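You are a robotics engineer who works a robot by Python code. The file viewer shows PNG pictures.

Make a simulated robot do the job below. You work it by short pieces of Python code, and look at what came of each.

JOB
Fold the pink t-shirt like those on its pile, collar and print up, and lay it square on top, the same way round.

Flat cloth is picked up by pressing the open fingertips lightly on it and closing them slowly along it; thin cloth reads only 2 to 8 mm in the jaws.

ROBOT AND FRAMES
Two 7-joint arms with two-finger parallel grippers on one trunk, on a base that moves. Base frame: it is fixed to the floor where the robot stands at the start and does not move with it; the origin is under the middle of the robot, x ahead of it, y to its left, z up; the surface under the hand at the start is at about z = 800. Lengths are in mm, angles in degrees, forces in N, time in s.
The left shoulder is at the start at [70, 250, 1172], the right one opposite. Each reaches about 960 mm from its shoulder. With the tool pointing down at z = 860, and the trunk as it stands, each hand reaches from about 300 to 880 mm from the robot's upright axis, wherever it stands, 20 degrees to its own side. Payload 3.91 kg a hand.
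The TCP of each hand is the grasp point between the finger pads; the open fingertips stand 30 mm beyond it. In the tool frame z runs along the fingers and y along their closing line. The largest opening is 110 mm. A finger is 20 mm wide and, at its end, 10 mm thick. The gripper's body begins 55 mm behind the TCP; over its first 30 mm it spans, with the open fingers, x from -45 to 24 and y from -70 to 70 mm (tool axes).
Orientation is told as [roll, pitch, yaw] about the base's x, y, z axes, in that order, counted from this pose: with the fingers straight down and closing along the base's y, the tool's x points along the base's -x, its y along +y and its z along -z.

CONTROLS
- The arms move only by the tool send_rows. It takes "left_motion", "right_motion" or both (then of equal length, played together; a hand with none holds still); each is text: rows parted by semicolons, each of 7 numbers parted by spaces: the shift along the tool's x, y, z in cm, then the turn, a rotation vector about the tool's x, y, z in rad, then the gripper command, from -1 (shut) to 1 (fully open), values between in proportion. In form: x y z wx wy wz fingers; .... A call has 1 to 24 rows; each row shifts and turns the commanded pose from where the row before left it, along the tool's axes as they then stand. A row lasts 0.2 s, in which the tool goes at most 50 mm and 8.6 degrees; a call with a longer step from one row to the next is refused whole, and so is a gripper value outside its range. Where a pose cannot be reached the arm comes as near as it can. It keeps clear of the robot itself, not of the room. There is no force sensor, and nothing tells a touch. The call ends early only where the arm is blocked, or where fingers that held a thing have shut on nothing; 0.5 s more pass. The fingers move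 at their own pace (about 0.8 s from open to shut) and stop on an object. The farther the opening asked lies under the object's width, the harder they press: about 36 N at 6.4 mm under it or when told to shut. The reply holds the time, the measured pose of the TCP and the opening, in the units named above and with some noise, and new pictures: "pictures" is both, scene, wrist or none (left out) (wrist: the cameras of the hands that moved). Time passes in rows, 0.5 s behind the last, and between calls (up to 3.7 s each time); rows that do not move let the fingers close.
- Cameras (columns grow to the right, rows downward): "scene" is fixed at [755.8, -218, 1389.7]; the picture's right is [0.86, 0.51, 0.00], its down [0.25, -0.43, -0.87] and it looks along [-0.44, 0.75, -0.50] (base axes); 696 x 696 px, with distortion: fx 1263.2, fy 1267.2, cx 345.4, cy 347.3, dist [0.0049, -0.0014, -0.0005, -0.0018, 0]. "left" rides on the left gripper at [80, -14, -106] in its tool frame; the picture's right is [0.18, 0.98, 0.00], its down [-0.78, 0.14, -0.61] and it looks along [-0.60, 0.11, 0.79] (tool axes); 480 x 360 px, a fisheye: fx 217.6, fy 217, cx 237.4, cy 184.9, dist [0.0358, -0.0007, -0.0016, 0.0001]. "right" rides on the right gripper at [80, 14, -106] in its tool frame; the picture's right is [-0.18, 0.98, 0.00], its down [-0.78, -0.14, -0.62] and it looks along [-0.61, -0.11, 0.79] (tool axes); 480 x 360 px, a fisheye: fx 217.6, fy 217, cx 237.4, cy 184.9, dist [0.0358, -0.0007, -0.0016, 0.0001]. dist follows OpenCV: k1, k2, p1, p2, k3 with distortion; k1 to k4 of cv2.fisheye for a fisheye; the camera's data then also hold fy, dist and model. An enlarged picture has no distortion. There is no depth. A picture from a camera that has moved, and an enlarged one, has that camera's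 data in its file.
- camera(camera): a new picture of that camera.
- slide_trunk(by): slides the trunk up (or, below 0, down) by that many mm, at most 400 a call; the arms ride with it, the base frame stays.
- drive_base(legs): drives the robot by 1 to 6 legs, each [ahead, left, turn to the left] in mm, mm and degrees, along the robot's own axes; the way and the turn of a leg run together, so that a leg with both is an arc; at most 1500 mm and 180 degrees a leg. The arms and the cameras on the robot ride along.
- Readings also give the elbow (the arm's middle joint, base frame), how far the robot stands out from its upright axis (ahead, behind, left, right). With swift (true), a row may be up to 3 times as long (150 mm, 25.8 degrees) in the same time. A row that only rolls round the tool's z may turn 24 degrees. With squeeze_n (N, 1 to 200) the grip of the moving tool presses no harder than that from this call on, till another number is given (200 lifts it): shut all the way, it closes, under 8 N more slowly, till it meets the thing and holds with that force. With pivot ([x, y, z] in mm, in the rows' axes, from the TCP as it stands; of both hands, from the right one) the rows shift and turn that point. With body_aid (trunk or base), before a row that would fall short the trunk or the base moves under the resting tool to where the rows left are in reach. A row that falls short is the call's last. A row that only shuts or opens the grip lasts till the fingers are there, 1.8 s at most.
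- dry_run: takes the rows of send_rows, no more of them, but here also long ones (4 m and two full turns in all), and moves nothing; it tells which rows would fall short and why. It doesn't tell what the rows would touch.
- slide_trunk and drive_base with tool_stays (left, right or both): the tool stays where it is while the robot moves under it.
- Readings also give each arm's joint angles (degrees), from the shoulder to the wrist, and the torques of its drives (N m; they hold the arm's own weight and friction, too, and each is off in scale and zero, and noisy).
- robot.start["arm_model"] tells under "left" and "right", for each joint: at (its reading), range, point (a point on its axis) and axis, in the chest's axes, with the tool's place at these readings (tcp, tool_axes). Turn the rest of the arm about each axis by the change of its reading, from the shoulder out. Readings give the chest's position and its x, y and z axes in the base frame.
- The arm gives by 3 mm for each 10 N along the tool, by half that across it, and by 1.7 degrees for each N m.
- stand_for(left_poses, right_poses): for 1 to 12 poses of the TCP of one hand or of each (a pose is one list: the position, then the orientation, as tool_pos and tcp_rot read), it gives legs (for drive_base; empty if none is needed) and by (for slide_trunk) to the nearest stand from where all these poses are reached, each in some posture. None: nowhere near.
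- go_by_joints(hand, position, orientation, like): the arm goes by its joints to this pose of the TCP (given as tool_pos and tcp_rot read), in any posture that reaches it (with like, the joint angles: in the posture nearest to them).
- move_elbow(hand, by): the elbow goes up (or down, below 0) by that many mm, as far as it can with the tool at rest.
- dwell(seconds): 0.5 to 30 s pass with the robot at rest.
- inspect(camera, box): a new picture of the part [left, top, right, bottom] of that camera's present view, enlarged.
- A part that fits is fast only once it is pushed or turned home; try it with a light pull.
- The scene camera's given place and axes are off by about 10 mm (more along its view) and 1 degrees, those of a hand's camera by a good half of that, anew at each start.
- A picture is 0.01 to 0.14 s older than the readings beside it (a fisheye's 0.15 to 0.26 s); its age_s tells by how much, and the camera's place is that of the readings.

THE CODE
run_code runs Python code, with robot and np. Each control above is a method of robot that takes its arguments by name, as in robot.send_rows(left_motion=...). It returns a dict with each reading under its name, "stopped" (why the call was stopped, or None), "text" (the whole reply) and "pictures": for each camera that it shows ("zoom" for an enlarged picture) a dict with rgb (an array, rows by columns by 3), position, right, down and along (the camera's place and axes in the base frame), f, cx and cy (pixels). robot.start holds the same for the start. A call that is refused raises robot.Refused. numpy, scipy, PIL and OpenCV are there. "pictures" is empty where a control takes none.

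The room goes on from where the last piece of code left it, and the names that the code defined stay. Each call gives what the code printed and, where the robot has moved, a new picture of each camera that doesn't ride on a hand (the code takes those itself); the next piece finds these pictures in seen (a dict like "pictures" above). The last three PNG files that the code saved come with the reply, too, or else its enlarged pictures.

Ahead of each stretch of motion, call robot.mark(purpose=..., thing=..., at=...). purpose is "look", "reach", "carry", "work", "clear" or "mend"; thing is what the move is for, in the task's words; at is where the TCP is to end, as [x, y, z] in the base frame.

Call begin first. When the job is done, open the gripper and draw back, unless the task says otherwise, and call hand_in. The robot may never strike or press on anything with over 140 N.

Request:
begin()

```text
The code runs in /workdir/runs/start0.
clock: 0.0
left_tool_pos: [338.8, 469.4, 1129.3]
left_tcp_rot: [-0.4, -0.3, -0.1]
left_gripper_width: 110.2
left_joint angles: [-49.7, 84.3, 79.9, 128.1, 106.7, -115.2, 36.5]
left_joint torques: [3.41, 8.03, 6.67, -3.62, 0.16, -0.03, 0.01]
left_elbow: [57.1, 650.0, 1156.0]
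right_tool_pos: [496.2, 56.5, 1138.1]
right_tcp_rot: [-0.3, 0.4, 0.1]
right_gripper_width: 110.2
right_joint angles: [104.8, 11.3, -83.4, 95.9, -74.2, 98.0, -93.5]
right_joint torques: [24.06, 1.53, 9.17, -2.71, 0.08, 0.17, 0.23]
right_elbow: [452.0, -309.1, 1275.0]
trunk travel left (down, up): [-607.0, 333.0]
robot x, y, heading: [2.1, -1.8, -0.4]
stands out: [540.0, 290.0, 720.0, 370.0]
chest position: [3.5, 2.2, 1171.1]
chest axes: [[1.0, 0.0, -0.0029], [0.0, 1.0, -0.0019], [0.0029, 0.0019, 1.0]]
at 0 s; pictures: scene
```

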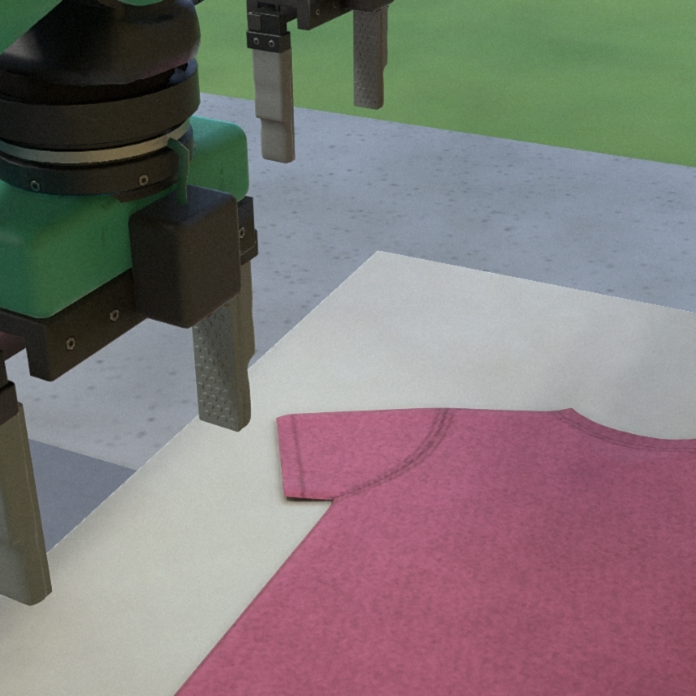

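```python
from PIL import Image
import json
print(robot.start.keys())
print(robot.start['arm_model'])
P={}
for c in ['left','right','scene']:
    r=robot.camera(camera=c)
    p=r['pictures'][c]
    P[c]=p
    print(c,{k:v for k,v in p.items() if k!='rgb'})
    im=Image.fromarray(p['rgb'])
    if c!='scene':
        im.resize((960,720),Image.LANCZOS).save(c+'.png')
print(r['text'])
```

```text
dict_keys(['stopped', 'text', 'clock', 'left_tool_pos', 'left_tcp_rot', 'left_gripper_width', 'left_joint angles', 'left_joint torques', 'left_elbow', 'right_tool_pos', 'right_tcp_rot', 'right_gripper_width', 'right_joint angles', 'right_joint torques', 'right_elbow', 'trunk travel left (down, up)', 'robot x, y, heading', 'stands out', 'chest position', 'chest axes', 'pictures', 'arm_model'])
{'left': {'at': [-49.66, 84.26, 79.94, 128.11, 106.66, -115.2, 36.48], 'range': [[-66.0, 170.0], [-23.0, 147.0], [-147.0, 147.0], [2.0, 144.0], [-164.0, 164.0], [-115.0, 115.0], [-172.0, 172.0]], 'point': [[66.5, 172.2, 0.9], [66.5, 247.8, 1.0], [57.4, 367.2, -6.6], [53.3, 647.8, -14.2], [148.2, 601.0, 42.6], [329.9, 465.8, 152.1], [330.5, 465.6, 97.1]], 'axis': [[0.0, -1.0, -0.0019], [0.6496, 0.0014, -0.7603], [0.0761, -0.9951, 0.0631], [0.5075, -0.0159, -0.8615], [-0.7223, 0.5373, -0.4354], [-0.5956, -0.8033, -0.0033], [-0.0105, 0.0037, 0.9999]], 'slides': [False, False, False, False, False, False, False], 'tcp': [331.9, 465.2, -37.9], 'tool_axes': [[-0.9999, 0.0012, -0.0105], [0.0013, 1.0, -0.0036], [0.0105, -0.0037, -0.9999]]}, 'right': {'at': [104.81, 11.32, -83.38, 95.95, -74.19, 97.96, -93.52], 'range': [[-66.0, 170.0], [-23.0, 147.0], [-147.0, 147.0], [2.0, 144.0], [-164.0, 164.0], [-115.0, 115.0], [-172.0, 172.0]], 'point': [[66.5, -176.6, 0.2], [66.5, -252.2, 0.1], [180.2, -275.8, 30.4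], [448.6, -311.4, 104.6], [474.8, -196.2, 126.1], [489.8, 52.6, 160.4], [489.8, 52.4, 105.4]], 'axis': [[0.0, -1.0, -0.0019], [0.2585, 0.0018, -0.966], [0.9472, -0.1968, 0.2531], [-0.2786, -0.1148, 0.9535], [0.0596, 0.9889, 0.1364], [-0.9982, 0.06, 0.0014], [-0.0015, -0.002, -1.0]], 'slides': [False, False, False, False, False, False, False], 'tcp': [489.6, 52.2, -29.6], 'tool_axes': [[-1.0, -0.0015, 0.0015], [-0.0015, 1.0, -0.002], [-0.0015, -0.002, -1.0]]}}
left {'position': array([ 258.6,  456.9, 1234.7]), 'right': array([-0.1767,  0.9842, -0.0088]), 'down': array([0.7726, 0.1443, 0.6183]), 'along': array([ 0.6098,  0.1025, -0.7859]), 'f': 217.6, 'cx': 237.4, 'cy': 184.9, 'fy': 217.0, 'dist': array([ 0.0358, -0.0007, -0.0016,  0.0001]), 'model': 'fisheye', 'age_s': 0.249}
right {'position': array([ 415.8,   71.7, 1244.5]), 'right': array([ 0.177 ,  0.9841, -0.0076]), 'down': array([ 0.78  , -0.1356,  0.6108]), 'along': array([ 0.6002, -0.1141, -0.7916]), 'f': 217.6, 'cx': 237.4, 'cy': 184.9, 'fy': 217.0, 'dist': array([ 0.0358, -0.0007, -0.0016,  0.0001]), 'model': 'fisheye', 'age_s': 0.169}
scene {'position': array([ 755.8, -218. , 1389.7]), 'right': array([0.863 , 0.5052, 0.    ]), 'down': array([ 0.2514, -0.4295, -0.8674]), 'along': array([-0.4382,  0.7485, -0.4976]), 'f': 1263.2, 'cx': 345.4, 'cy': 347.3, 'fy': 1267.2, 'dist': array([ 0.0049, -0.0014, -0.0005, -0.0018,  0.    ]), 'model': 'radial', 'age_s': 0.098}
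taken
at 0 s; pictures: left.png, right.png
```

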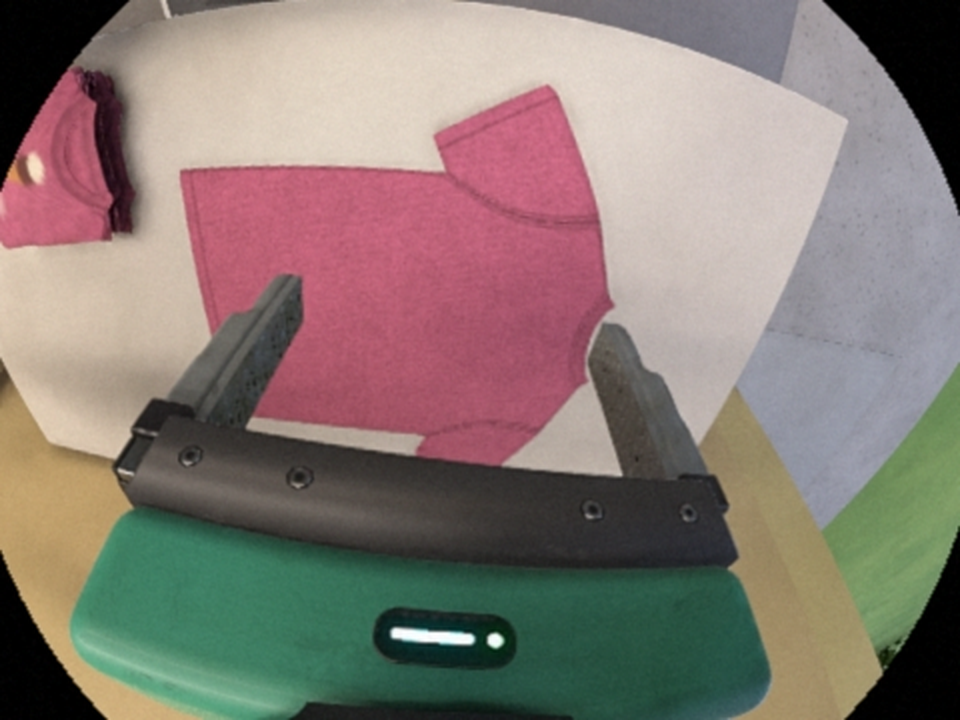

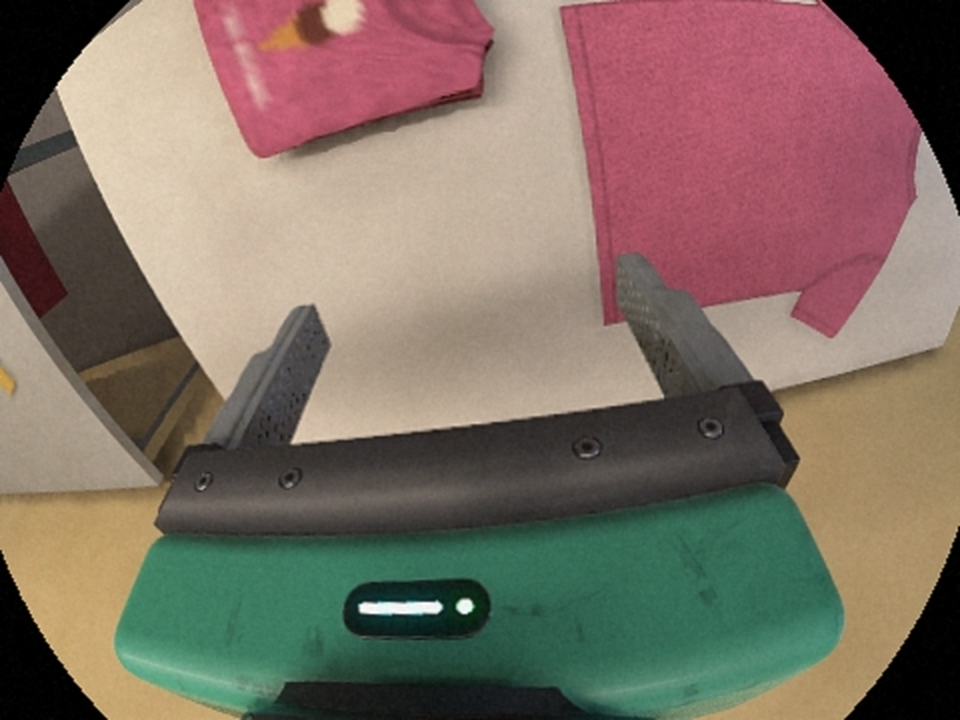

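```python
import cv2
from scipy.spatial.transform import Rotation as Rot
def proj(p,X):
    X=np.asarray(X,float); d=X-p['position']
    x=d@p['right']; y=d@p['down']; z=d@p['along']
    m=p.get('model'); fy=p.get('fy',p['f'])
    if m=='fisheye':
        r=np.hypot(x,y); th=np.arctan2(r,z); k=p['dist']
        td=th*(1+k[0]*th**2+k[1]*th**4+k[2]*th**6+k[3]*th**8)
        s=td/np.maximum(r,1e-9)
        u=p['f']*x*s+p['cx']; v=fy*y*s+p['cy']
        bad=th>1.45
    else:
        a=x/z;b=y/z
        if m=='radial':
            k=p['dist']; r2=a*a+b*b; s=1+k[0]*r2+k[1]*r2**2+k[4]*r2**3
            a,b=a*s+2*k[2]*a*b+k[3]*(r2+2*a*a), b*s+k[2]*(r2+2*b*b)+2*k[3]*a*b
        u=p['f']*a+p['cx']; v=fy*b+p['cy']; bad=z<=0
    return np.stack([np.where(bad,-1e4,u),np.where(bad,-1e4,v)],-1)
def ray(p,u,v):
    fy=p.get('fy',p['f']); a=(u-p['cx'])/p['f']; b=(v-p['cy'])/fy
    m=p.get('model')
    if m=='fisheye':
        td=np.hypot(a,b); th=td;k=p['dist']
        for i in range(20): th=td/(1+k[0]*th**2+k[1]*th**4+k[2]*th**6+k[3]*th**8)
        s=np.sin(th)/max(td,1e-9); d=np.array([a*s,b*s,np.cos(th)])
    else:
        if m=='radial':
            K=np.array([[p['f'],0,p['cx']],[0,fy,p['cy']],[0,0,1]])
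            a,b=cv2.undistortPoints(np.array([[[u,v]]],float),K,np.array(p['dist']))[0,0]
        d=np.array([a,b,1.]); d/=np.linalg.norm(d)
    return d[0]*p['right']+d[1]*p['down']+d[2]*p['along']
def hit(p,u,v,z=800):
    d=ray(p,u,v); return p['position']+d*(z-p['position'][2])/d[2]
def tri(obs):
    A=np.zeros((3,3));b=np.zeros(3)
    for p,u,v in obs:
        d=ray(p,u,v);M=np.eye(3)-np.outer(d,d);A+=M;b+=M@p['position']
    X=np.linalg.solve(A,b)
    return X,[np.linalg.norm(np.cross(X-p['position'],ray(p,u,v))) for p,u,v in obs]
def ortho(p,z=800,xr=(150,1050),yr=(-400,900),s=1.0,grid=100):
    # image up=+x, left=+y
    xs=np.arange(xr[1],xr[0],-1/s); ys=np.arange(yr[1],yr[0],-1/s)
    X,Y=np.meshgrid(xs,ys,indexing='ij')
    uv=proj(p,np.stack([X,Y,np.full_like(X,z)],-1)).astype(np.float32)
    im=cv2.remap(p['rgb'],uv[...,0],uv[...,1],cv2.INTER_CUBIC)
    im=np.ascontiguousarray(im)
    if grid:
        ov=im.copy()
        for x in range(int(np.ceil(xr[0]/grid))*grid,xr[1],grid):
            r=int((xr[1]-x)*s); cv2.line(ov,(0,r),(im.shape[1],r),(0,255,255),1); cv2.putText(im,str(x),(2,r-2),0,0.45,(0,0,255),1);cv2.putText(ov,str(x),(2,r-2),0,0.45,(0,0,255),1)
        for y in range(int(np.ceil(yr[0]/grid))*grid,yr[1],grid):
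            c=int((yr[1]-y)*s); cv2.line(ov,(c,0),(c,im.shape[0]),(0,255,255),1); cv2.putText(im,str(y),(c+2,12),0,0.45,(0,0,255),1);cv2.putText(ov,str(y),(c+2,12),0,0.45,(0,0,255),1)
        im=cv2.addWeighted(im,0.7,ov,0.3,0)
    return im
def save(im,n): Image.fromarray(im).save(n+'.png')
P0=dict(P)
for c in P: save(ortho(P[c],xr=(100,1100),yr=(-500,900),s=0.9),'o_'+c)
```

```text
at 0 s; pictures: o_left.png, o_right.png, o_scene.png
```

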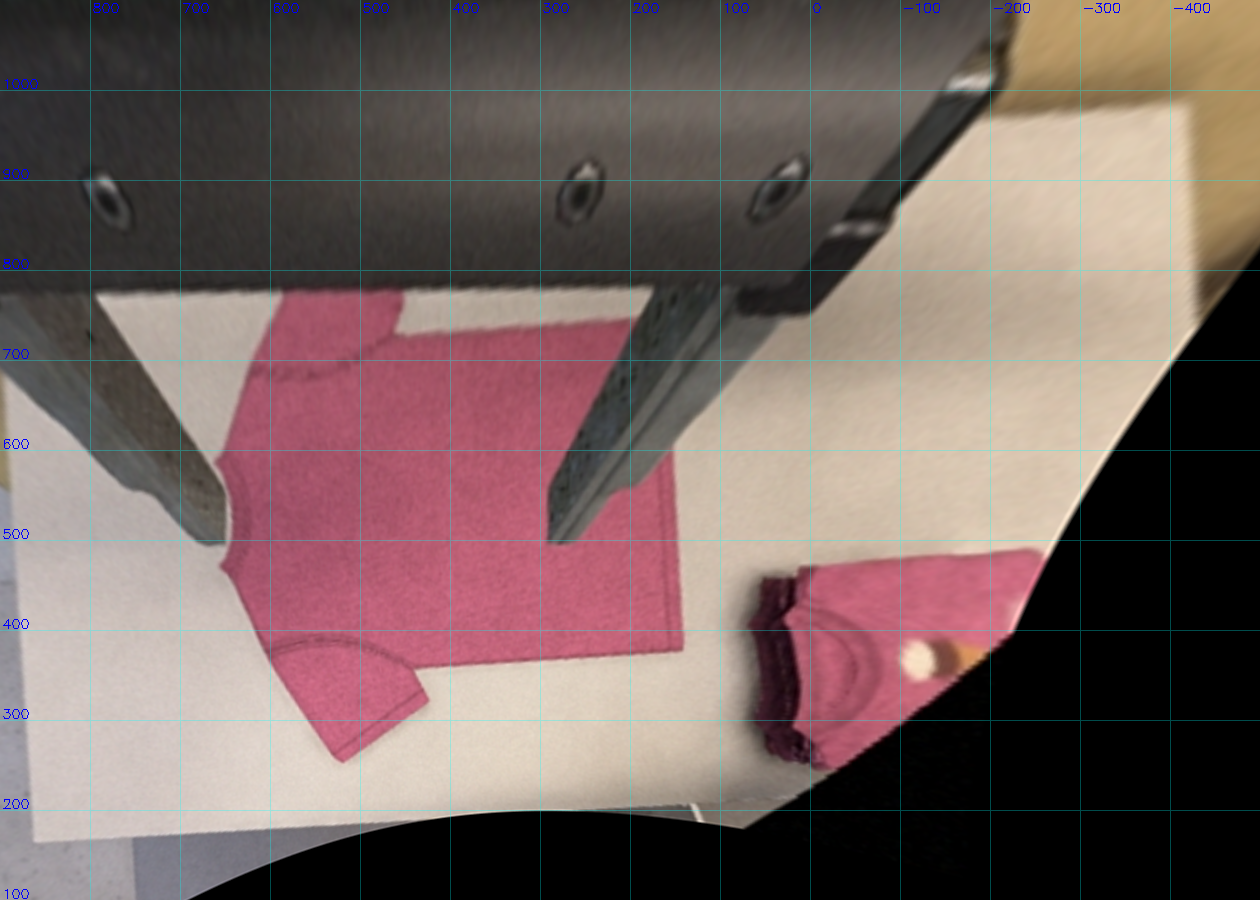

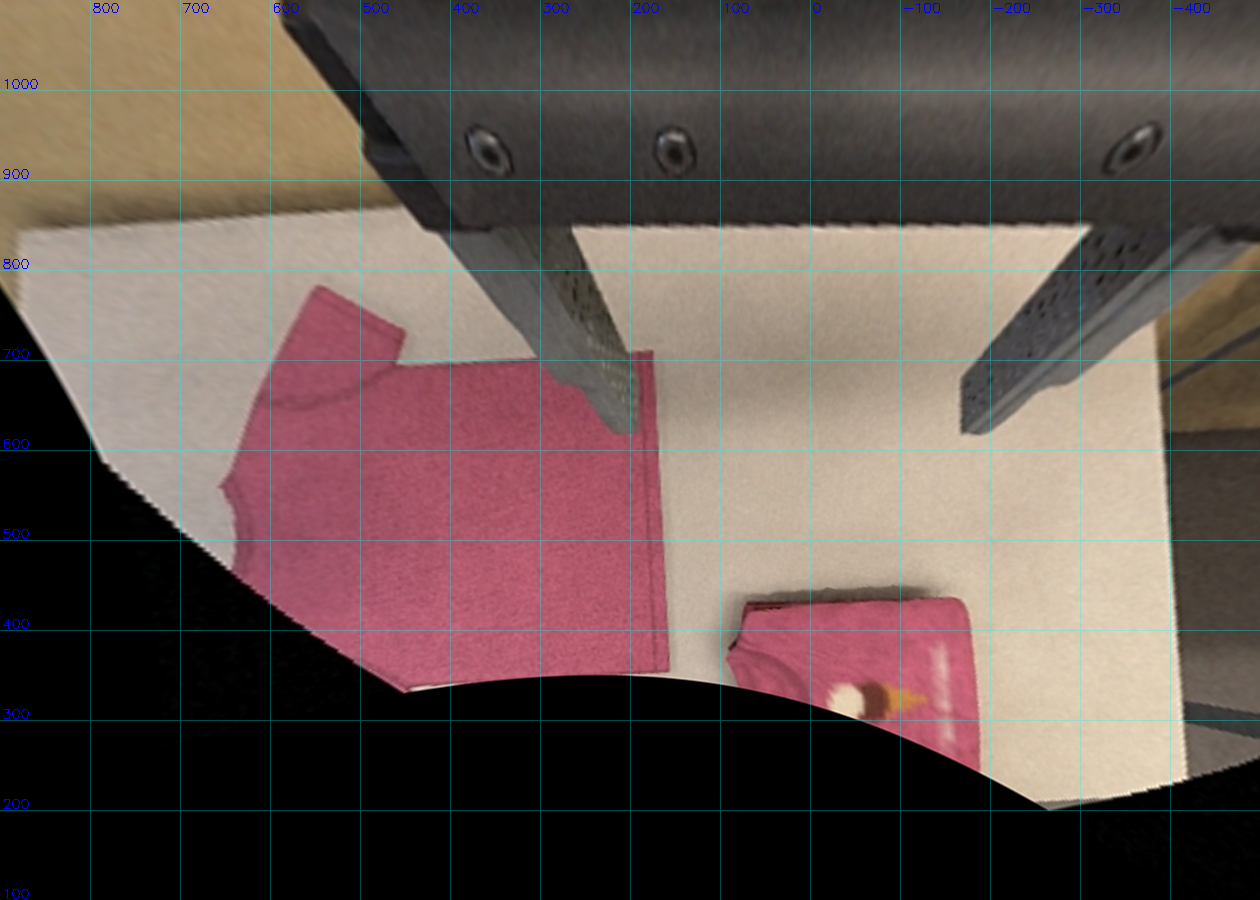

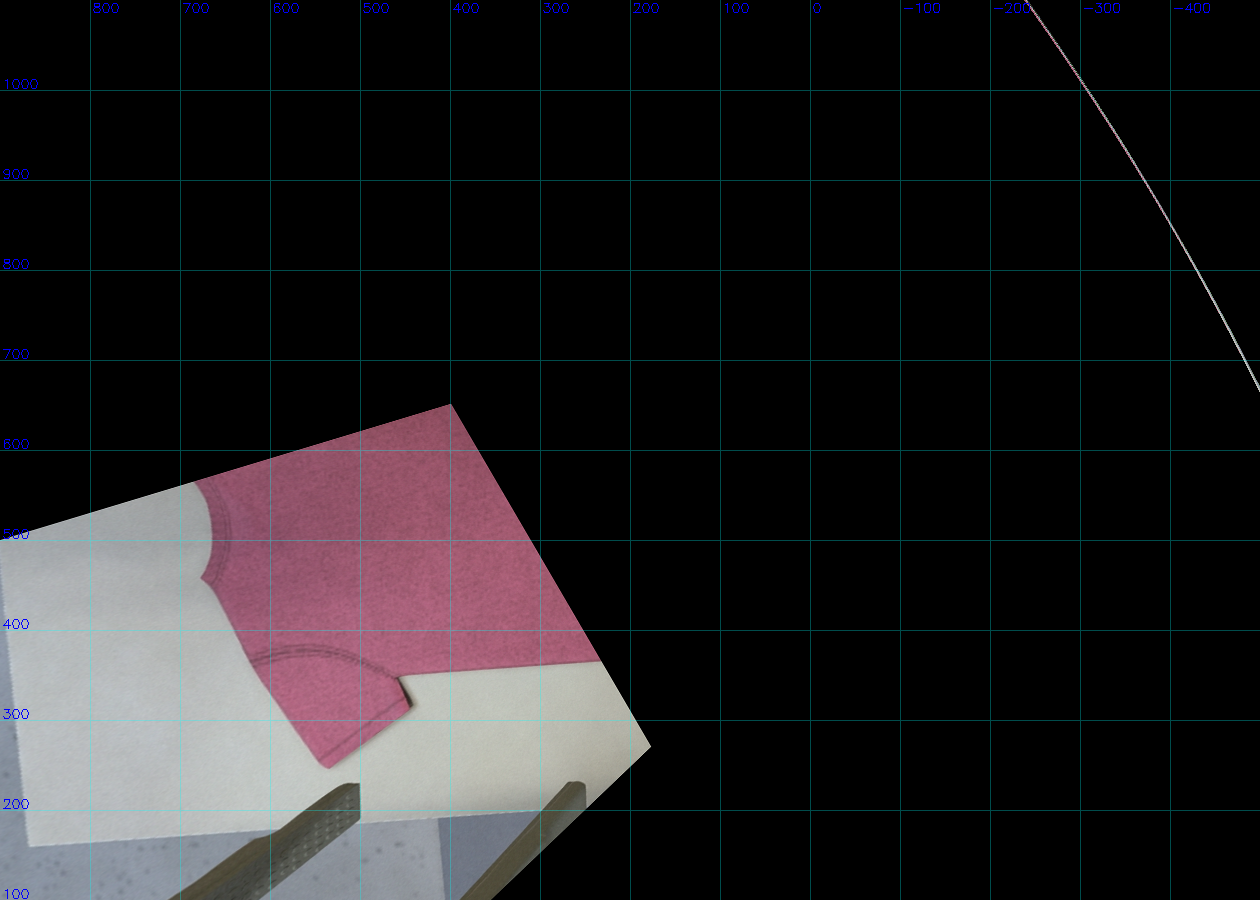

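```python
Z={}
for n,c,b in [('pl','left',[0,10,130,140]),('pr','right',[80,0,280,110]),('sl','left',[70,20,330,250])]:
    r=robot.inspect(camera=c,box=b); Z[n]=r['pictures']['zoom']; print({k:v for k,v in Z[n].items() if k!='rgb'},Z[n]['rgb'].shape)
    save(Z[n]['rgb'],n)
```

```text
{'position': array([ 258.6,  456.9, 1234.7]), 'right': array([-0.1767,  0.9842, -0.0088]), 'down': array([0.7726, 0.1443, 0.6183]), 'along': array([ 0.6098,  0.1025, -0.7859]), 'f': 250.3, 'cx': 536.5, 'cy': 536.5, 'age_s': 0.249} (480, 480, 3)
{'position': array([ 415.8,   71.7, 1244.5]), 'right': array([ 0.177 ,  0.9841, -0.0076]), 'down': array([ 0.78  , -0.1356,  0.6108]), 'along': array([ 0.6002, -0.1141, -0.7916]), 'f': 329.2, 'cx': 395.4, 'cy': 532.5, 'age_s': 0.169} (480, 480, 3)
{'position': array([ 258.6,  456.9, 1234.7]), 'right': array([-0.1767,  0.9842, -0.0088]), 'down': array([0.7726, 0.1443, 0.6183]), 'along': array([ 0.6098,  0.1025, -0.7859]), 'f': 269.9, 'cx': 329.7, 'cy': 351.4, 'age_s': 0.249} (480, 480, 3)
at 0 s; pictures: pl.png, pr.png, sl.png
```

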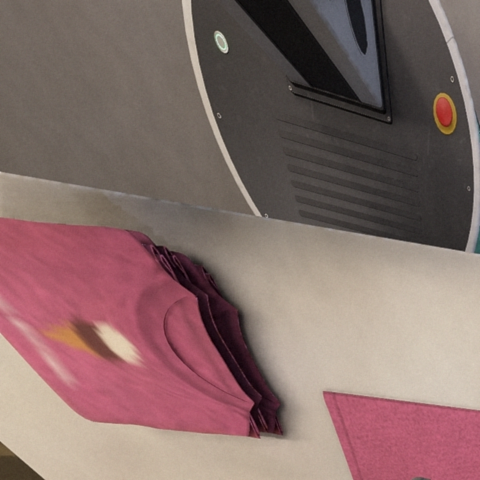

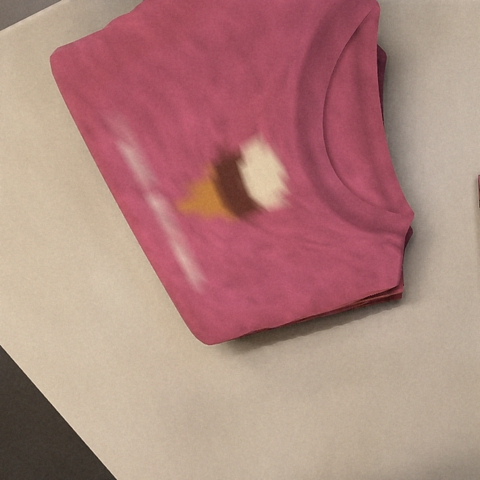

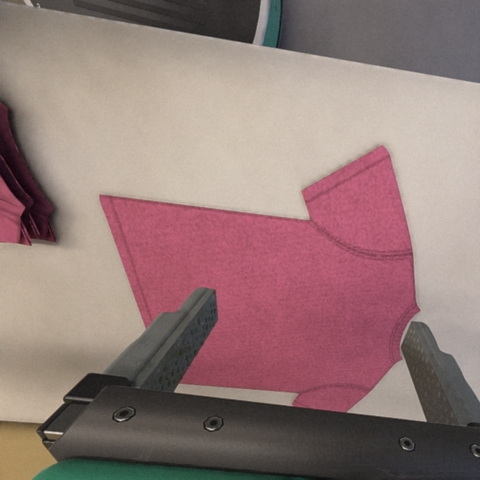

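```python
for n,c,b in [('pl2','left',[20,25,85,130]),('pl3','left',[35,85,80,130]),('pr2','right',[180,0,260,70])]:
    r=robot.inspect(camera=c,box=b); Z[n]=r['pictures']['zoom']; print({k:v for k,v in Z[n].items() if k!='rgb'},Z[n]['rgb'].shape)
    Image.fromarray(Z[n]['rgb']).resize((960,960),Image.LANCZOS).save(n+'.png')
```

```text
{'position': array([ 258.6,  456.9, 1234.7]), 'right': array([-0.1767,  0.9842, -0.0088]), 'down': array([0.7726, 0.1443, 0.6183]), 'along': array([ 0.6098,  0.1025, -0.7859]), 'f': 260.9, 'cx': 559.4, 'cy': 559.4, 'age_s': 0.249} (480, 480, 3)
{'position': array([ 258.6,  456.9, 1234.7]), 'right': array([-0.1767,  0.9842, -0.0088]), 'down': array([0.7726, 0.1443, 0.6183]), 'along': array([ 0.6098,  0.1025, -0.7859]), 'f': 913.0, 'cx': 1285.1, 'cy': 698.8, 'age_s': 0.249} (480, 480, 3)
{'position': array([ 415.8,   71.7, 1244.5]), 'right': array([ 0.177 ,  0.9841, -0.0076]), 'down': array([ 0.78  , -0.1356,  0.6108]), 'along': array([ 0.6002, -0.1141, -0.7916]), 'f': 871.0, 'cx': 333.7, 'cy': 984.9, 'age_s': 0.169} (480, 480, 3)
at 0 s; pictures: pl2.png, pl3.png, pr2.png
```

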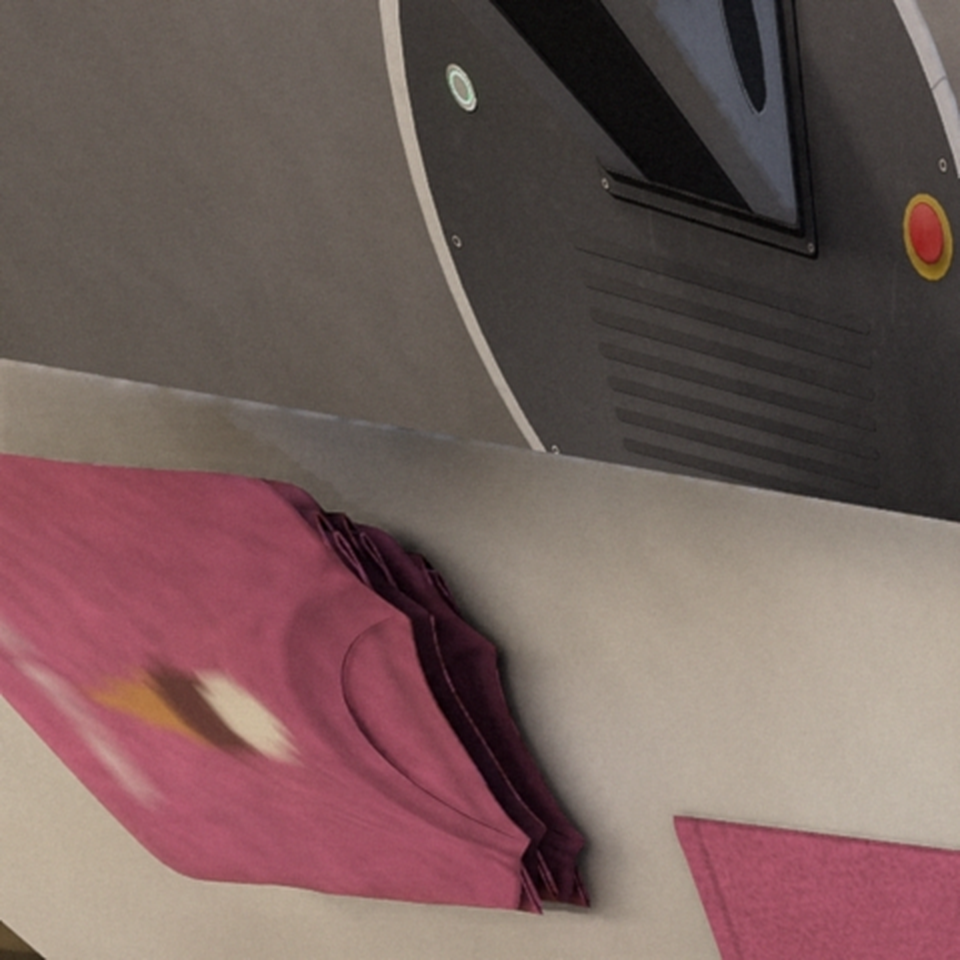

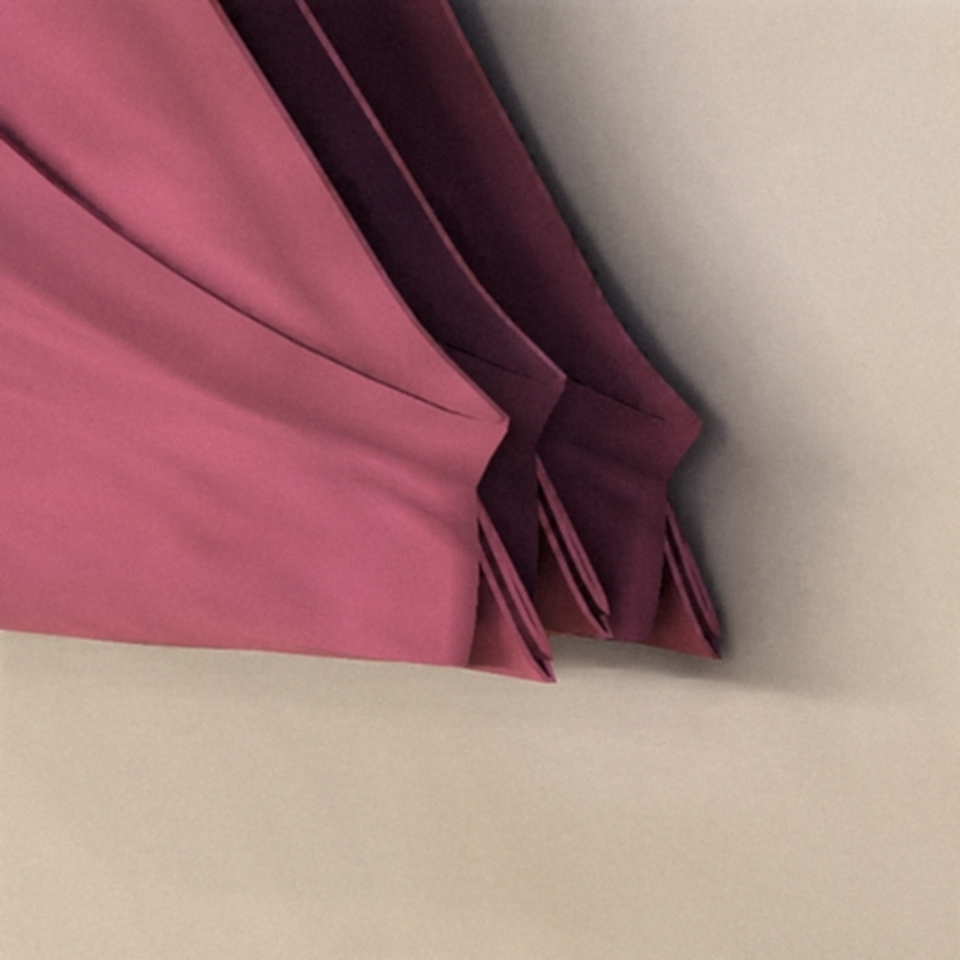

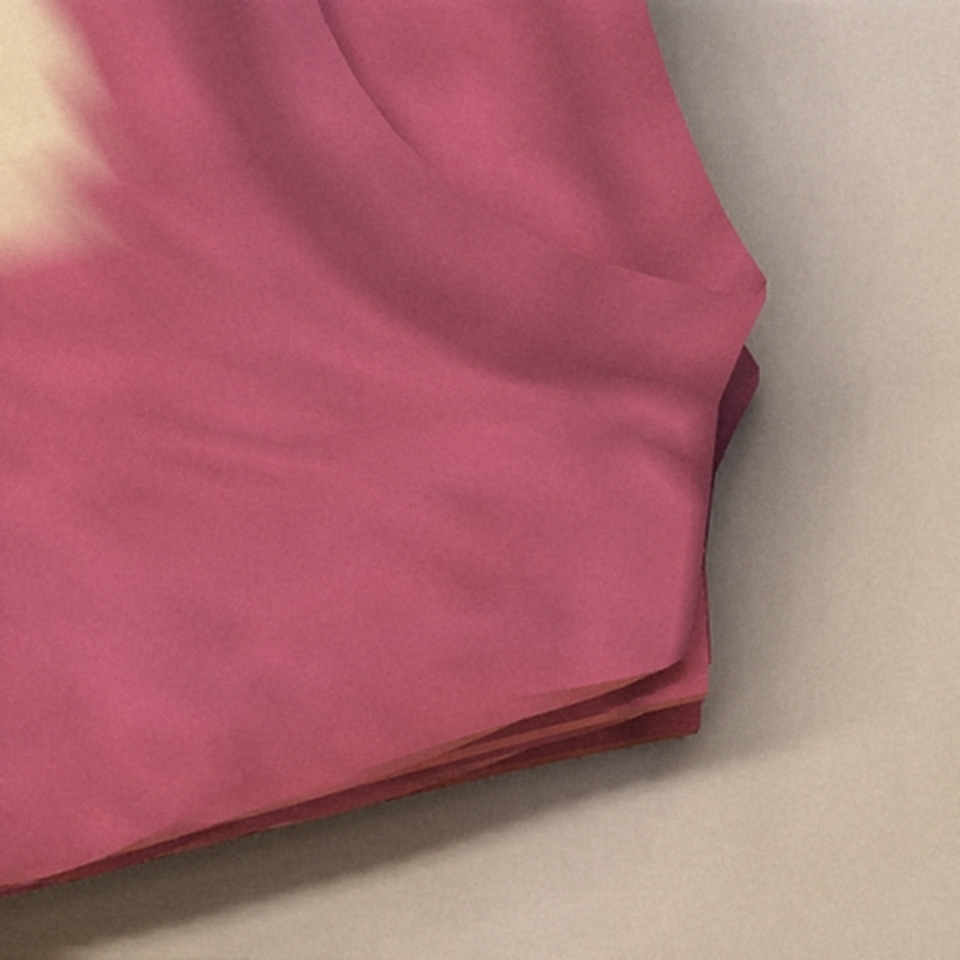

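```python
import time
def tiles(c,boxes):
    out=[]
    for b in boxes:
        try: out.append(robot.inspect(camera=c,box=[int(v) for v in b])['pictures']['zoom'])
        except robot.Refused as e: print(b,e)
    return out
def mosaic(ts,z=800,xr=(150,1050),yr=(-400,900),s=1.0,grid=100):
    xs=np.arange(xr[1],xr[0],-1/s); ys=np.arange(yr[1],yr[0],-1/s)
    X,Y=np.meshgrid(xs,ys,indexing='ij'); W=np.stack([X,Y,np.full_like(X,z)],-1)
    out=np.zeros(X.shape+(3,),np.uint8); best=np.zeros(X.shape)
    for p in ts:
        uv=proj(p,W).astype(np.float32); h,w=p['rgb'].shape[:2]
        ok=(uv[...,0]>1)&(uv[...,0]<w-2)&(uv[...,1]>1)&(uv[...,1]<h-2)
        sc=ok*p['f']*(0.5 if p.get('model')=='fisheye' else 1)
        im=cv2.remap(p['rgb'],uv[...,0],uv[...,1],cv2.INTER_CUBIC)
        m=sc>best; out[m]=im[m]; best[m]=sc[m]
    return addgrid(out,xr,yr,s,grid)
def addgrid(im,xr,yr,s,grid):
    im=np.ascontiguousarray(im).copy()
    if grid:
        ov=im.copy()
        for x in range(int(np.ceil(xr[0]/grid))*grid,int(xr[1]),grid):
            r=int(round((xr[1]-x)*s)); cv2.line(ov,(0,r),(im.shape[1],r),(0,255,255),1)
            for q in (im,ov): cv2.putText(q,str(x),(2,r-2),0,0.45,(0,0,255),1)
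        for y in range(int(np.ceil(yr[0]/grid))*grid,int(yr[1]),grid):
            c=int(round((yr[1]-y)*s)); cv2.line(ov,(c,0),(c,im.shape[0]),(0,255,255),1)
            for q in (im,ov): cv2.putText(q,str(y),(c+2,12),0,0.45,(0,0,255),1)
        im=cv2.addWeighted(im,0.75,ov,0.25,0)
    return im
t=time.time()
TL=tiles('left',[[x,y,x+110,y+110] for x in (0,90,180,270,360) for y in (30,130)])
TR=tiles('right',[[x,y,x+110,y+110] for x in (90,180,270,360) for y in (0,95)]+[[80,0,280,110],[330,0,480,150],[370,100,480,210]])
print(time.time()-t)
save(mosaic(TL+[P0['left'],Z['pl']],xr=(150,900),yr=(-300,920),s=1.2),'mL')
save(mosaic(TR+[P0['right']],xr=(150,900),yr=(-300,920),s=1.2),'mR')
```

```text
16.669081687927246
at 0 s; pictures: mL.png, mR.png
```

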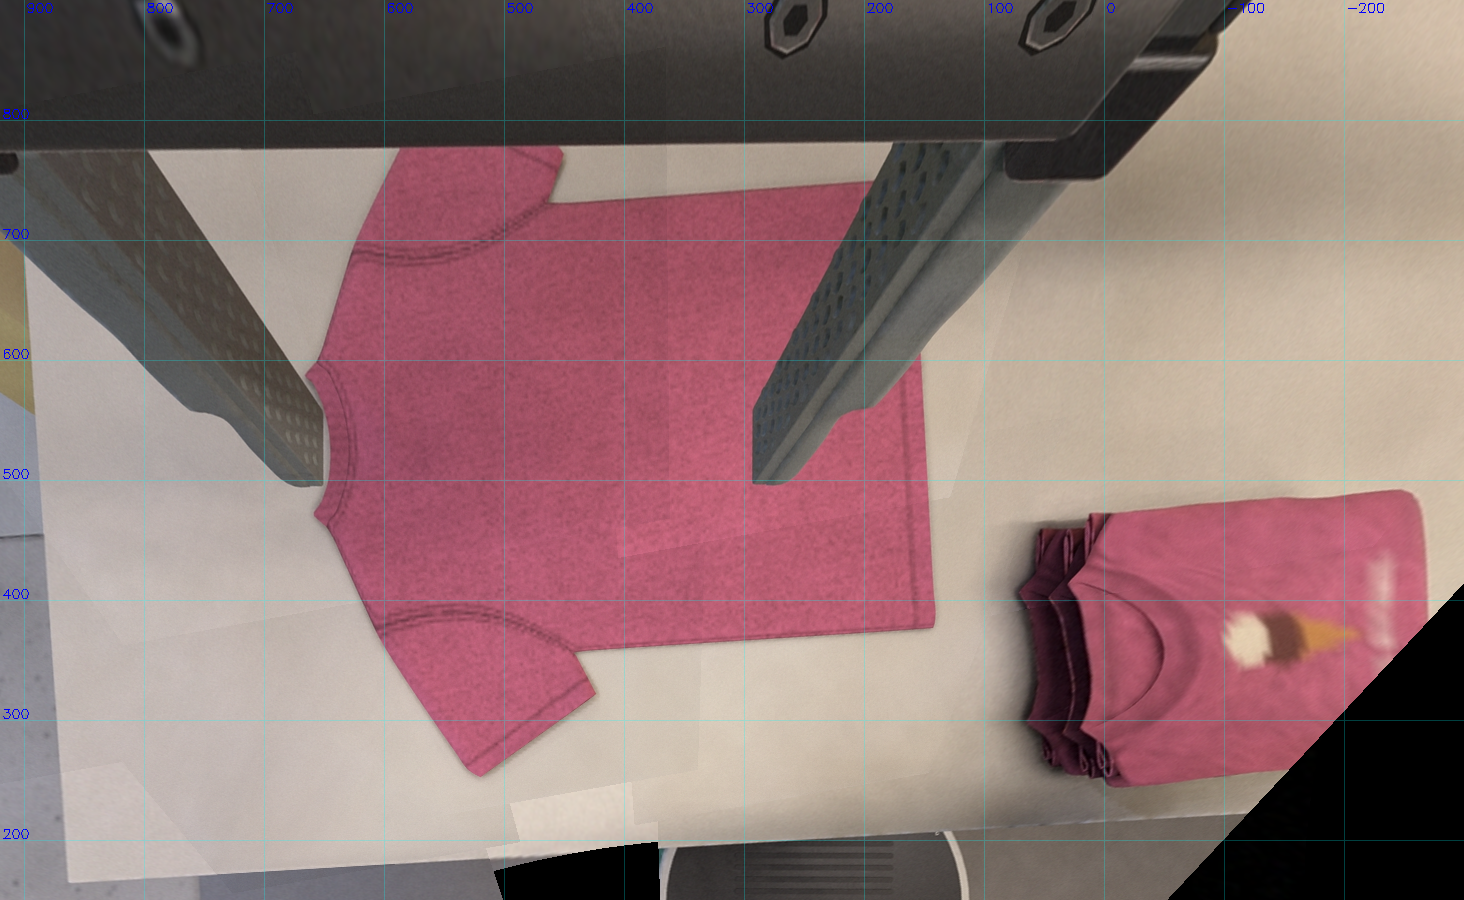

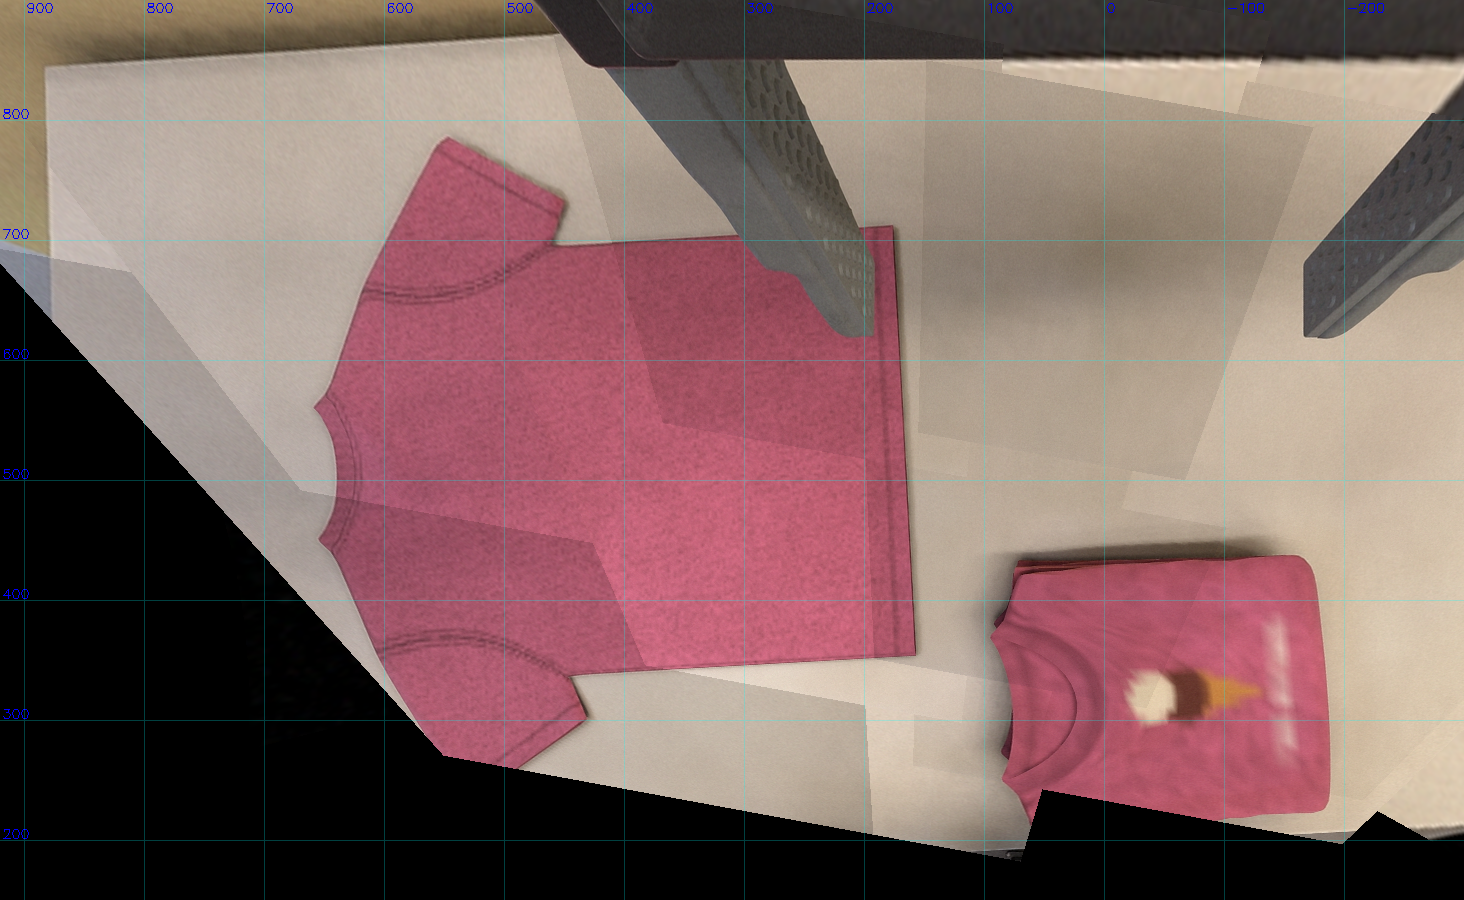

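```python
R0=np.diag([-1.,1,-1])
def rpy2R(rpy): return Rot.from_euler('xyz',rpy,degrees=True).as_matrix()@R0
def R2rpy(R): return Rot.from_matrix(R@R0.T).as_euler('xyz',degrees=True)
S0=robot.start
for h in ('left','right'):
    R=rpy2R(S0[h+'_tcp_rot']); t=np.array(S0[h+'_tool_pos'])
    p=P0[h]
    print(h,R.T@(p['position']-t),R.T@p['right'],R.T@p['down'],R.T@p['along'])
    for sx in (10,-10):
        for sy in (55,-55):
            X=t+R@np.array([sx,sy,30.]); d=X-p['position']; G=p['position']+d*(800-p['position'][2])/d[2]
            print(sx,sy,'mosaic px',((920-G[1])*1.2).round(1),((900-G[0])*1.2).round(1),'scene',proj(P0['scene'],X).round(1))
for n,b in [('s1',[230,60,400,230]),('s2',[160,330,330,500])]:
    Z[n]=robot.inspect(camera='scene',box=b)['pictures']['zoom']; save(Z[n]['rgb'],n); print(Z[n]['rgb'].shape,Z[n]['f'],Z[n]['cx'],Z[n]['cy'])
```

```text
left [  79.6250916   -13.37839382 -105.72754309] [0.17846111 0.98392104 0.00099671] [-0.77557378  0.14135645 -0.61524938] [-0.60549687  0.1090704   0.78833894]
10 55 mosaic px 297.2 499.1 scene [354.8  99. ]
10 -55 mosaic px 720.6 498.3 scene [268.3 146.8]
-10 55 mosaic px 297.2 422.0 scene [379.7 103.6]
-10 -55 mosaic px 720.9 420.8 scene [294.8 152.4]
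right [  81.11419601   14.78593593 -105.91517032] [-0.17876601  0.98380935  0.00120097] [-0.77547899 -0.14018582 -0.61550327] [-0.60551169 -0.11102304  0.78798407]
10 55 mosaic px 863.3 307.4 scene [178.8 435.5]
10 -55 mosaic px 1293.9 305.4 scene [-20.2 593.5]
-10 55 mosaic px 863.3 229.6 scene [219.9 450.2]
-10 -55 mosaic px 1293.5 227.4 scene [ 25.1 614.3]
(696, 696, 3) 5170.8 471.9 1173.0
(696, 696, 3) 5175.6 758.7 71.5
at 0 s; pictures: s1.png, s2.png
```

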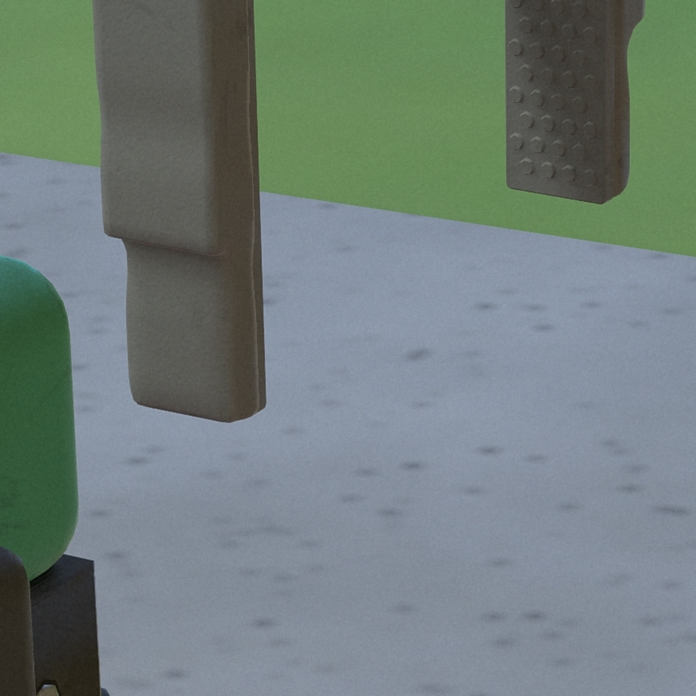

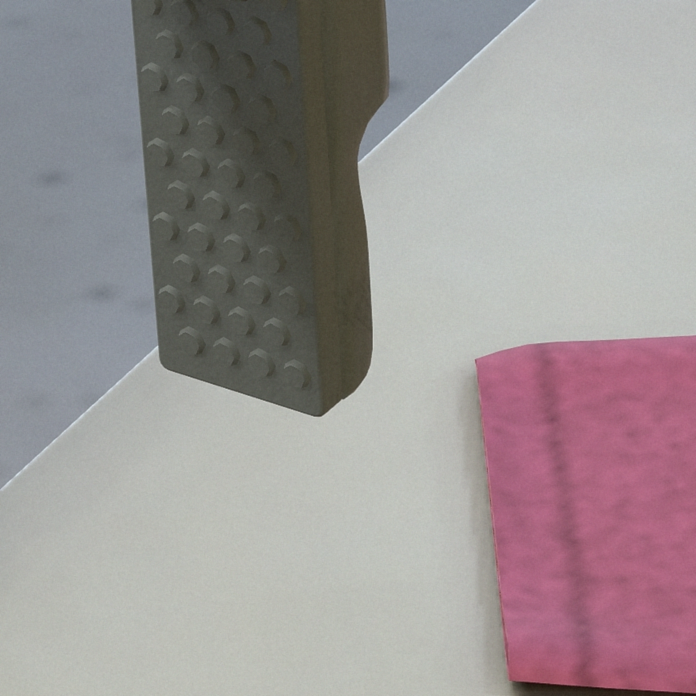

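```python
from scipy.optimize import least_squares
def m2w(c,r): return np.array([900-r/1.2,920-c/1.2,800.])
def camdir(p,X):
    d=X-p['position']; d=np.array([d@p['right'],d@p['down'],d@p['along']]); return d/np.linalg.norm(d)
def pixdir(p,u,v): return camdir(p,p['position']+ray(p,u,v))
OBS=[] # (view, name, dir)
fl=dict(hemN=(934,627),pitN=(576,652),slNl=(596,693),slNu=(480,776),colN=(314,514),colF=(306,375),pitF=(550,203),slFl=(563,153),tNL=(69,882),pcF=(1068,582),pcN=(1081,728),cone=(1360,633))
fl.update({('left',10,55):(323,486),('left',10,-55):(753,484),('left',-10,55):(323,410),('left',-10,-55):(753,408)})
fr=dict(hemN=(915,655),hemF=(893,226),pitN=(571,676),slNl=(587,716),colN=(319,539),colF=(314,407),pitF=(554,245),slFl=(566,202),slFu=(447,137),tFL=(46,67),pcF=(991,636),pcN=(1002,778),cone=(1262,691))
fr.update({('right',10,55):(874,336),('right',10,-55):(1304,336),('right',-10,55):(874,262),('right',-10,-55):(1304,262)})
for k,v in fl.items(): OBS.append(('left',k,camdir(P0['left'],m2w(*v))))
for k,v in fr.items(): OBS.append(('right',k,camdir(P0['right'],m2w(*v))))
for k,v in dict(pitN=(332,501),colN=(571,408),tNL=(378,251)).items(): OBS.append(('scene',k,pixdir(P0['scene'],*v)))
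for k,v in {'slNl':(509,681),'slNu':(476,358),('right',10,55):(160,366),('right',-10,55):(319,417)}.items(): OBS.append(('scene',k,pixdir(Z['s2'],*v)))
for k,v in {('left',10,55):(506,188),('left',-10,55):(605,204),('left',-10,-55):(266,406)}.items(): OBS.append(('scene',k,pixdir(Z['s1'],*v)))
names=sorted({o[1] for o in OBS if isinstance(o[1],str)})
init={}
for n in names:
    o=[o for o in OBS if o[1]==n][0]; p=P0[o[0]]; d=o[2]@np.array([p['right'],p['down'],p['along']]); z=860 if n in('pcF','pcN','cone') else 800
    init[n]=p['position']+d*(z-p['position'][2])/d[2]
def CM(p): return np.array([p['right'],p['down'],p['along']]).T
def res(x,verbose=False):
    cam={c:x[6*i:6*i+6] for i,c in enumerate(('left','right','scene'))}
    he={'left':x[18:21],'right':x[21:24]}; zt=x[24]; pts=dict(zip(names,x[25:].reshape(-1,3)))
    r=[]
    for c in cam:
        r+=list(cam[c][:3]/(8 if c=='scene' else 4))+list(cam[c][3:]/np.radians(0.8 if c=='scene' else 0.5))
    r+=list(he['left']/2)+list(he['right']/2)+[(zt-800)/15]
    for n in names:
        if n in('tNL','tFL'): r.append((pts[n][2]-zt)/0.5)
        elif n not in('pcF','pcN','cone'): r.append((pts[n][2]-zt-3)/1.5)
    for c,k,d in OBS:
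        p=P0[c]; C=CM(p); pos=p['position']+C@cam[c][:3]+(he[c] if c in he else 0); C=C@Rot.from_rotvec(cam[c][3:]).as_matrix()
        X=pts[k] if isinstance(k,str) else np.array(S0[k[0]+'_tool_pos'])+he[k[0]]+rpy2R(S0[k[0]+'_tcp_rot'])@np.array([k[1],k[2],30.])
        v=C.T@(X-pos); L=np.linalg.norm(v); e=(v/L-d)*L
        sg=0.8 if not isinstance(k,str) else (4 if k=='cone' else 1.2)
        r+=list(e/sg)
        if verbose: print(c,k,np.linalg.norm(e).round(1))
    return np.array(r)
x0=np.r_[np.zeros(24),800,np.concatenate([init[n] for n in names])]
sol=least_squares(res,x0,x_scale='jac'); x=sol.x; res(x,True)
cov=np.linalg.inv(sol.jac.T@sol.jac); sd=np.sqrt(np.diag(cov))
np.set_printoptions(precision=2,suppress=True,linewidth=160)
for i in range(3): print(x[6*i:6*i+3],np.degrees(x[6*i+3:6*i+6]))
print(x[18:25],sd[24])
PT=dict(zip(names,x[25:].reshape(-1,3)))
for i,n in enumerate(names): print(n,PT[n],sd[25+3*i:28+3*i])
```

```text
left hemN 0.4
left pitN 0.4
left slNl 0.3
left slNu 0.2
left colN 0.5
left colF 0.3
left pitF 0.5
left slFl 0.9
left tNL 0.2
left pcF 0.1
left pcN 0.0
left cone 0.1
left ('left', 10, 55) 0.5
left ('left', 10, -55) 0.2
left ('left', -10, 55) 0.1
left ('left', -10, -55) 0.6
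right hemN 0.3
right hemF 0.0
right pitN 0.1
right slNl 0.6
right colN 0.0
right colF 0.4
right pitF 0.4
right slFl 0.8
right slFu 0.0
right tFL 0.0
right pcF 0.1
right pcN 0.0
right cone 0.1
right ('right', 10, 55) 0.4
right ('right', 10, -55) 0.3
right ('right', -10, 55) 0.4
right ('right', -10, -55) 0.7
scene pitN 0.5
scene colN 0.5
scene tNL 0.2
scene slNl 0.5
scene slNu 0.2
scene ('right', 10, 55) 0.6
scene ('right', -10, 55) 0.5
scene ('left', 10, 55) 0.2
scene ('left', -10, 55) 0.3
scene ('left', -10, -55) 0.5
[ 6.18 -0.65  1.26] [0.43 0.49 0.41]
[2.19 4.23 3.17] [-0.69  0.63  0.08]
[-5.21  8.35 -7.  ] [0.54 0.11 0.8 ]
[ -1.39  -1.36  -3.04   1.35   2.08   3.2  804.32] 3.0243491275125134
colF [571.12 667.54 807.76] [2.91 3.71 3.27]
colN [460.45 662.1  807.1 ] [2.4  3.47 3.12]
cone [ 348.88 -100.38  857.  ] [3.65 6.98 8.19]
hemF [724.47 184.23 807.32] [3.62 2.41 3.38]
hemN [367.   162.48 807.61] [2.16 2.08 3.2 ]
pcF [387.25  97.71 851.23] [2.11 2.16 3.67]
pcN [282.64  88.78 852.4 ] [2.28 2.26 3.57]
pitF [708.46 469.8  806.71] [3.28 2.84 3.26]
pitN [347.81 448.94 806.6 ] [2.13 2.31 3.02]
slFl [745.32 459.58 807.57] [3.48 2.88 3.27]
slFu [799.74 560.99 807.32] [4.32 4.48 3.38]
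slNl [314.57 433.47 807.92] [2.16 2.26 3.01]
slNu [247.17 527.17 807.44] [2.45 2.66 3.15]
tFL [862.87 910.59 804.32] [5.23 7.66 3.07]
tNL [159.96 867.81 804.31] [3.6  5.4  3.09]
at 0 s; pictures: none, as the robot has not moved
```

```python
CAL={c:x[6*i:6*i+6].copy() for i,c in enumerate(('left','right','scene'))}; HE0={'left':x[18:21].copy(),'right':x[21:24].copy()}
def cor(p,c,he=None):
    q=dict(p); C=CM(p); q['position']=p['position']+C@CAL[c][:3]+(he if he is not None else 0); C=C@Rot.from_rotvec(CAL[c][3:]).as_matrix()
    q['right'],q['down'],q['along']=C.T; return q
cl=[cor(p,'left',HE0['left']) for p in TL+[P0['left'],Z['pl']]]; cr=[cor(p,'right',HE0['right']) for p in TR+[P0['right']]]
save(mosaic(cr,z=853,xr=(200,480),yr=(-200,130),s=3,grid=20),'pileR')
save(mosaic(cl,z=853,xr=(200,480),yr=(-200,130),s=3,grid=20),'pileL')
a=mosaic(cl,z=807,xr=(150,900),yr=(-300,920),s=1.2,grid=0); b=mosaic(cr,z=807,xr=(150,900),yr=(-300,920),s=1.2,grid=0)
save(addgrid(cv2.addWeighted(a,.5,b,.5,0),(150,900),(-300,920),1.2,50),'both')
hm=(PT['hemN']+PT['hemF'])/2; cm=(PT['colN']+PT['colF'])/2; pm=(PT['pitN']+PT['pitF'])/2
ax=(cm-hm); ax[2]=0; print(np.linalg.norm(ax)); ax/=np.linalg.norm(ax); print(hm,pm,cm,np.degrees(np.arctan2(-ax[0],ax[1])))
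ux=np.array([ax[1],-ax[0],0])
for n in names: print(n,((PT[n]-hm)@ux).round(1),((PT[n]-hm)@ax).round(1))
```

```text
492.3745225438641
[545.73 173.36 807.46] [528.13 459.37 806.65] [515.79 664.82 807.43] 3.4868812163215854
colF 55.4 491.7
colN -55.4 493.0
cone -213.1 -261.3
hemF 179.1 -0.0
hemN -179.1 0.0
pcF -162.8 -65.9
pcN -267.8 -68.4
pitF 180.5 286.0
pitN -180.8 287.1
slFl 216.6 273.6
slFu 277.1 371.5
slNl -214.9 273.7
slNu -276.5 371.3
tFL 361.4 716.6
tNL -342.8 716.6
at 0 s; pictures: pileR.png, pileL.png, both.png
```

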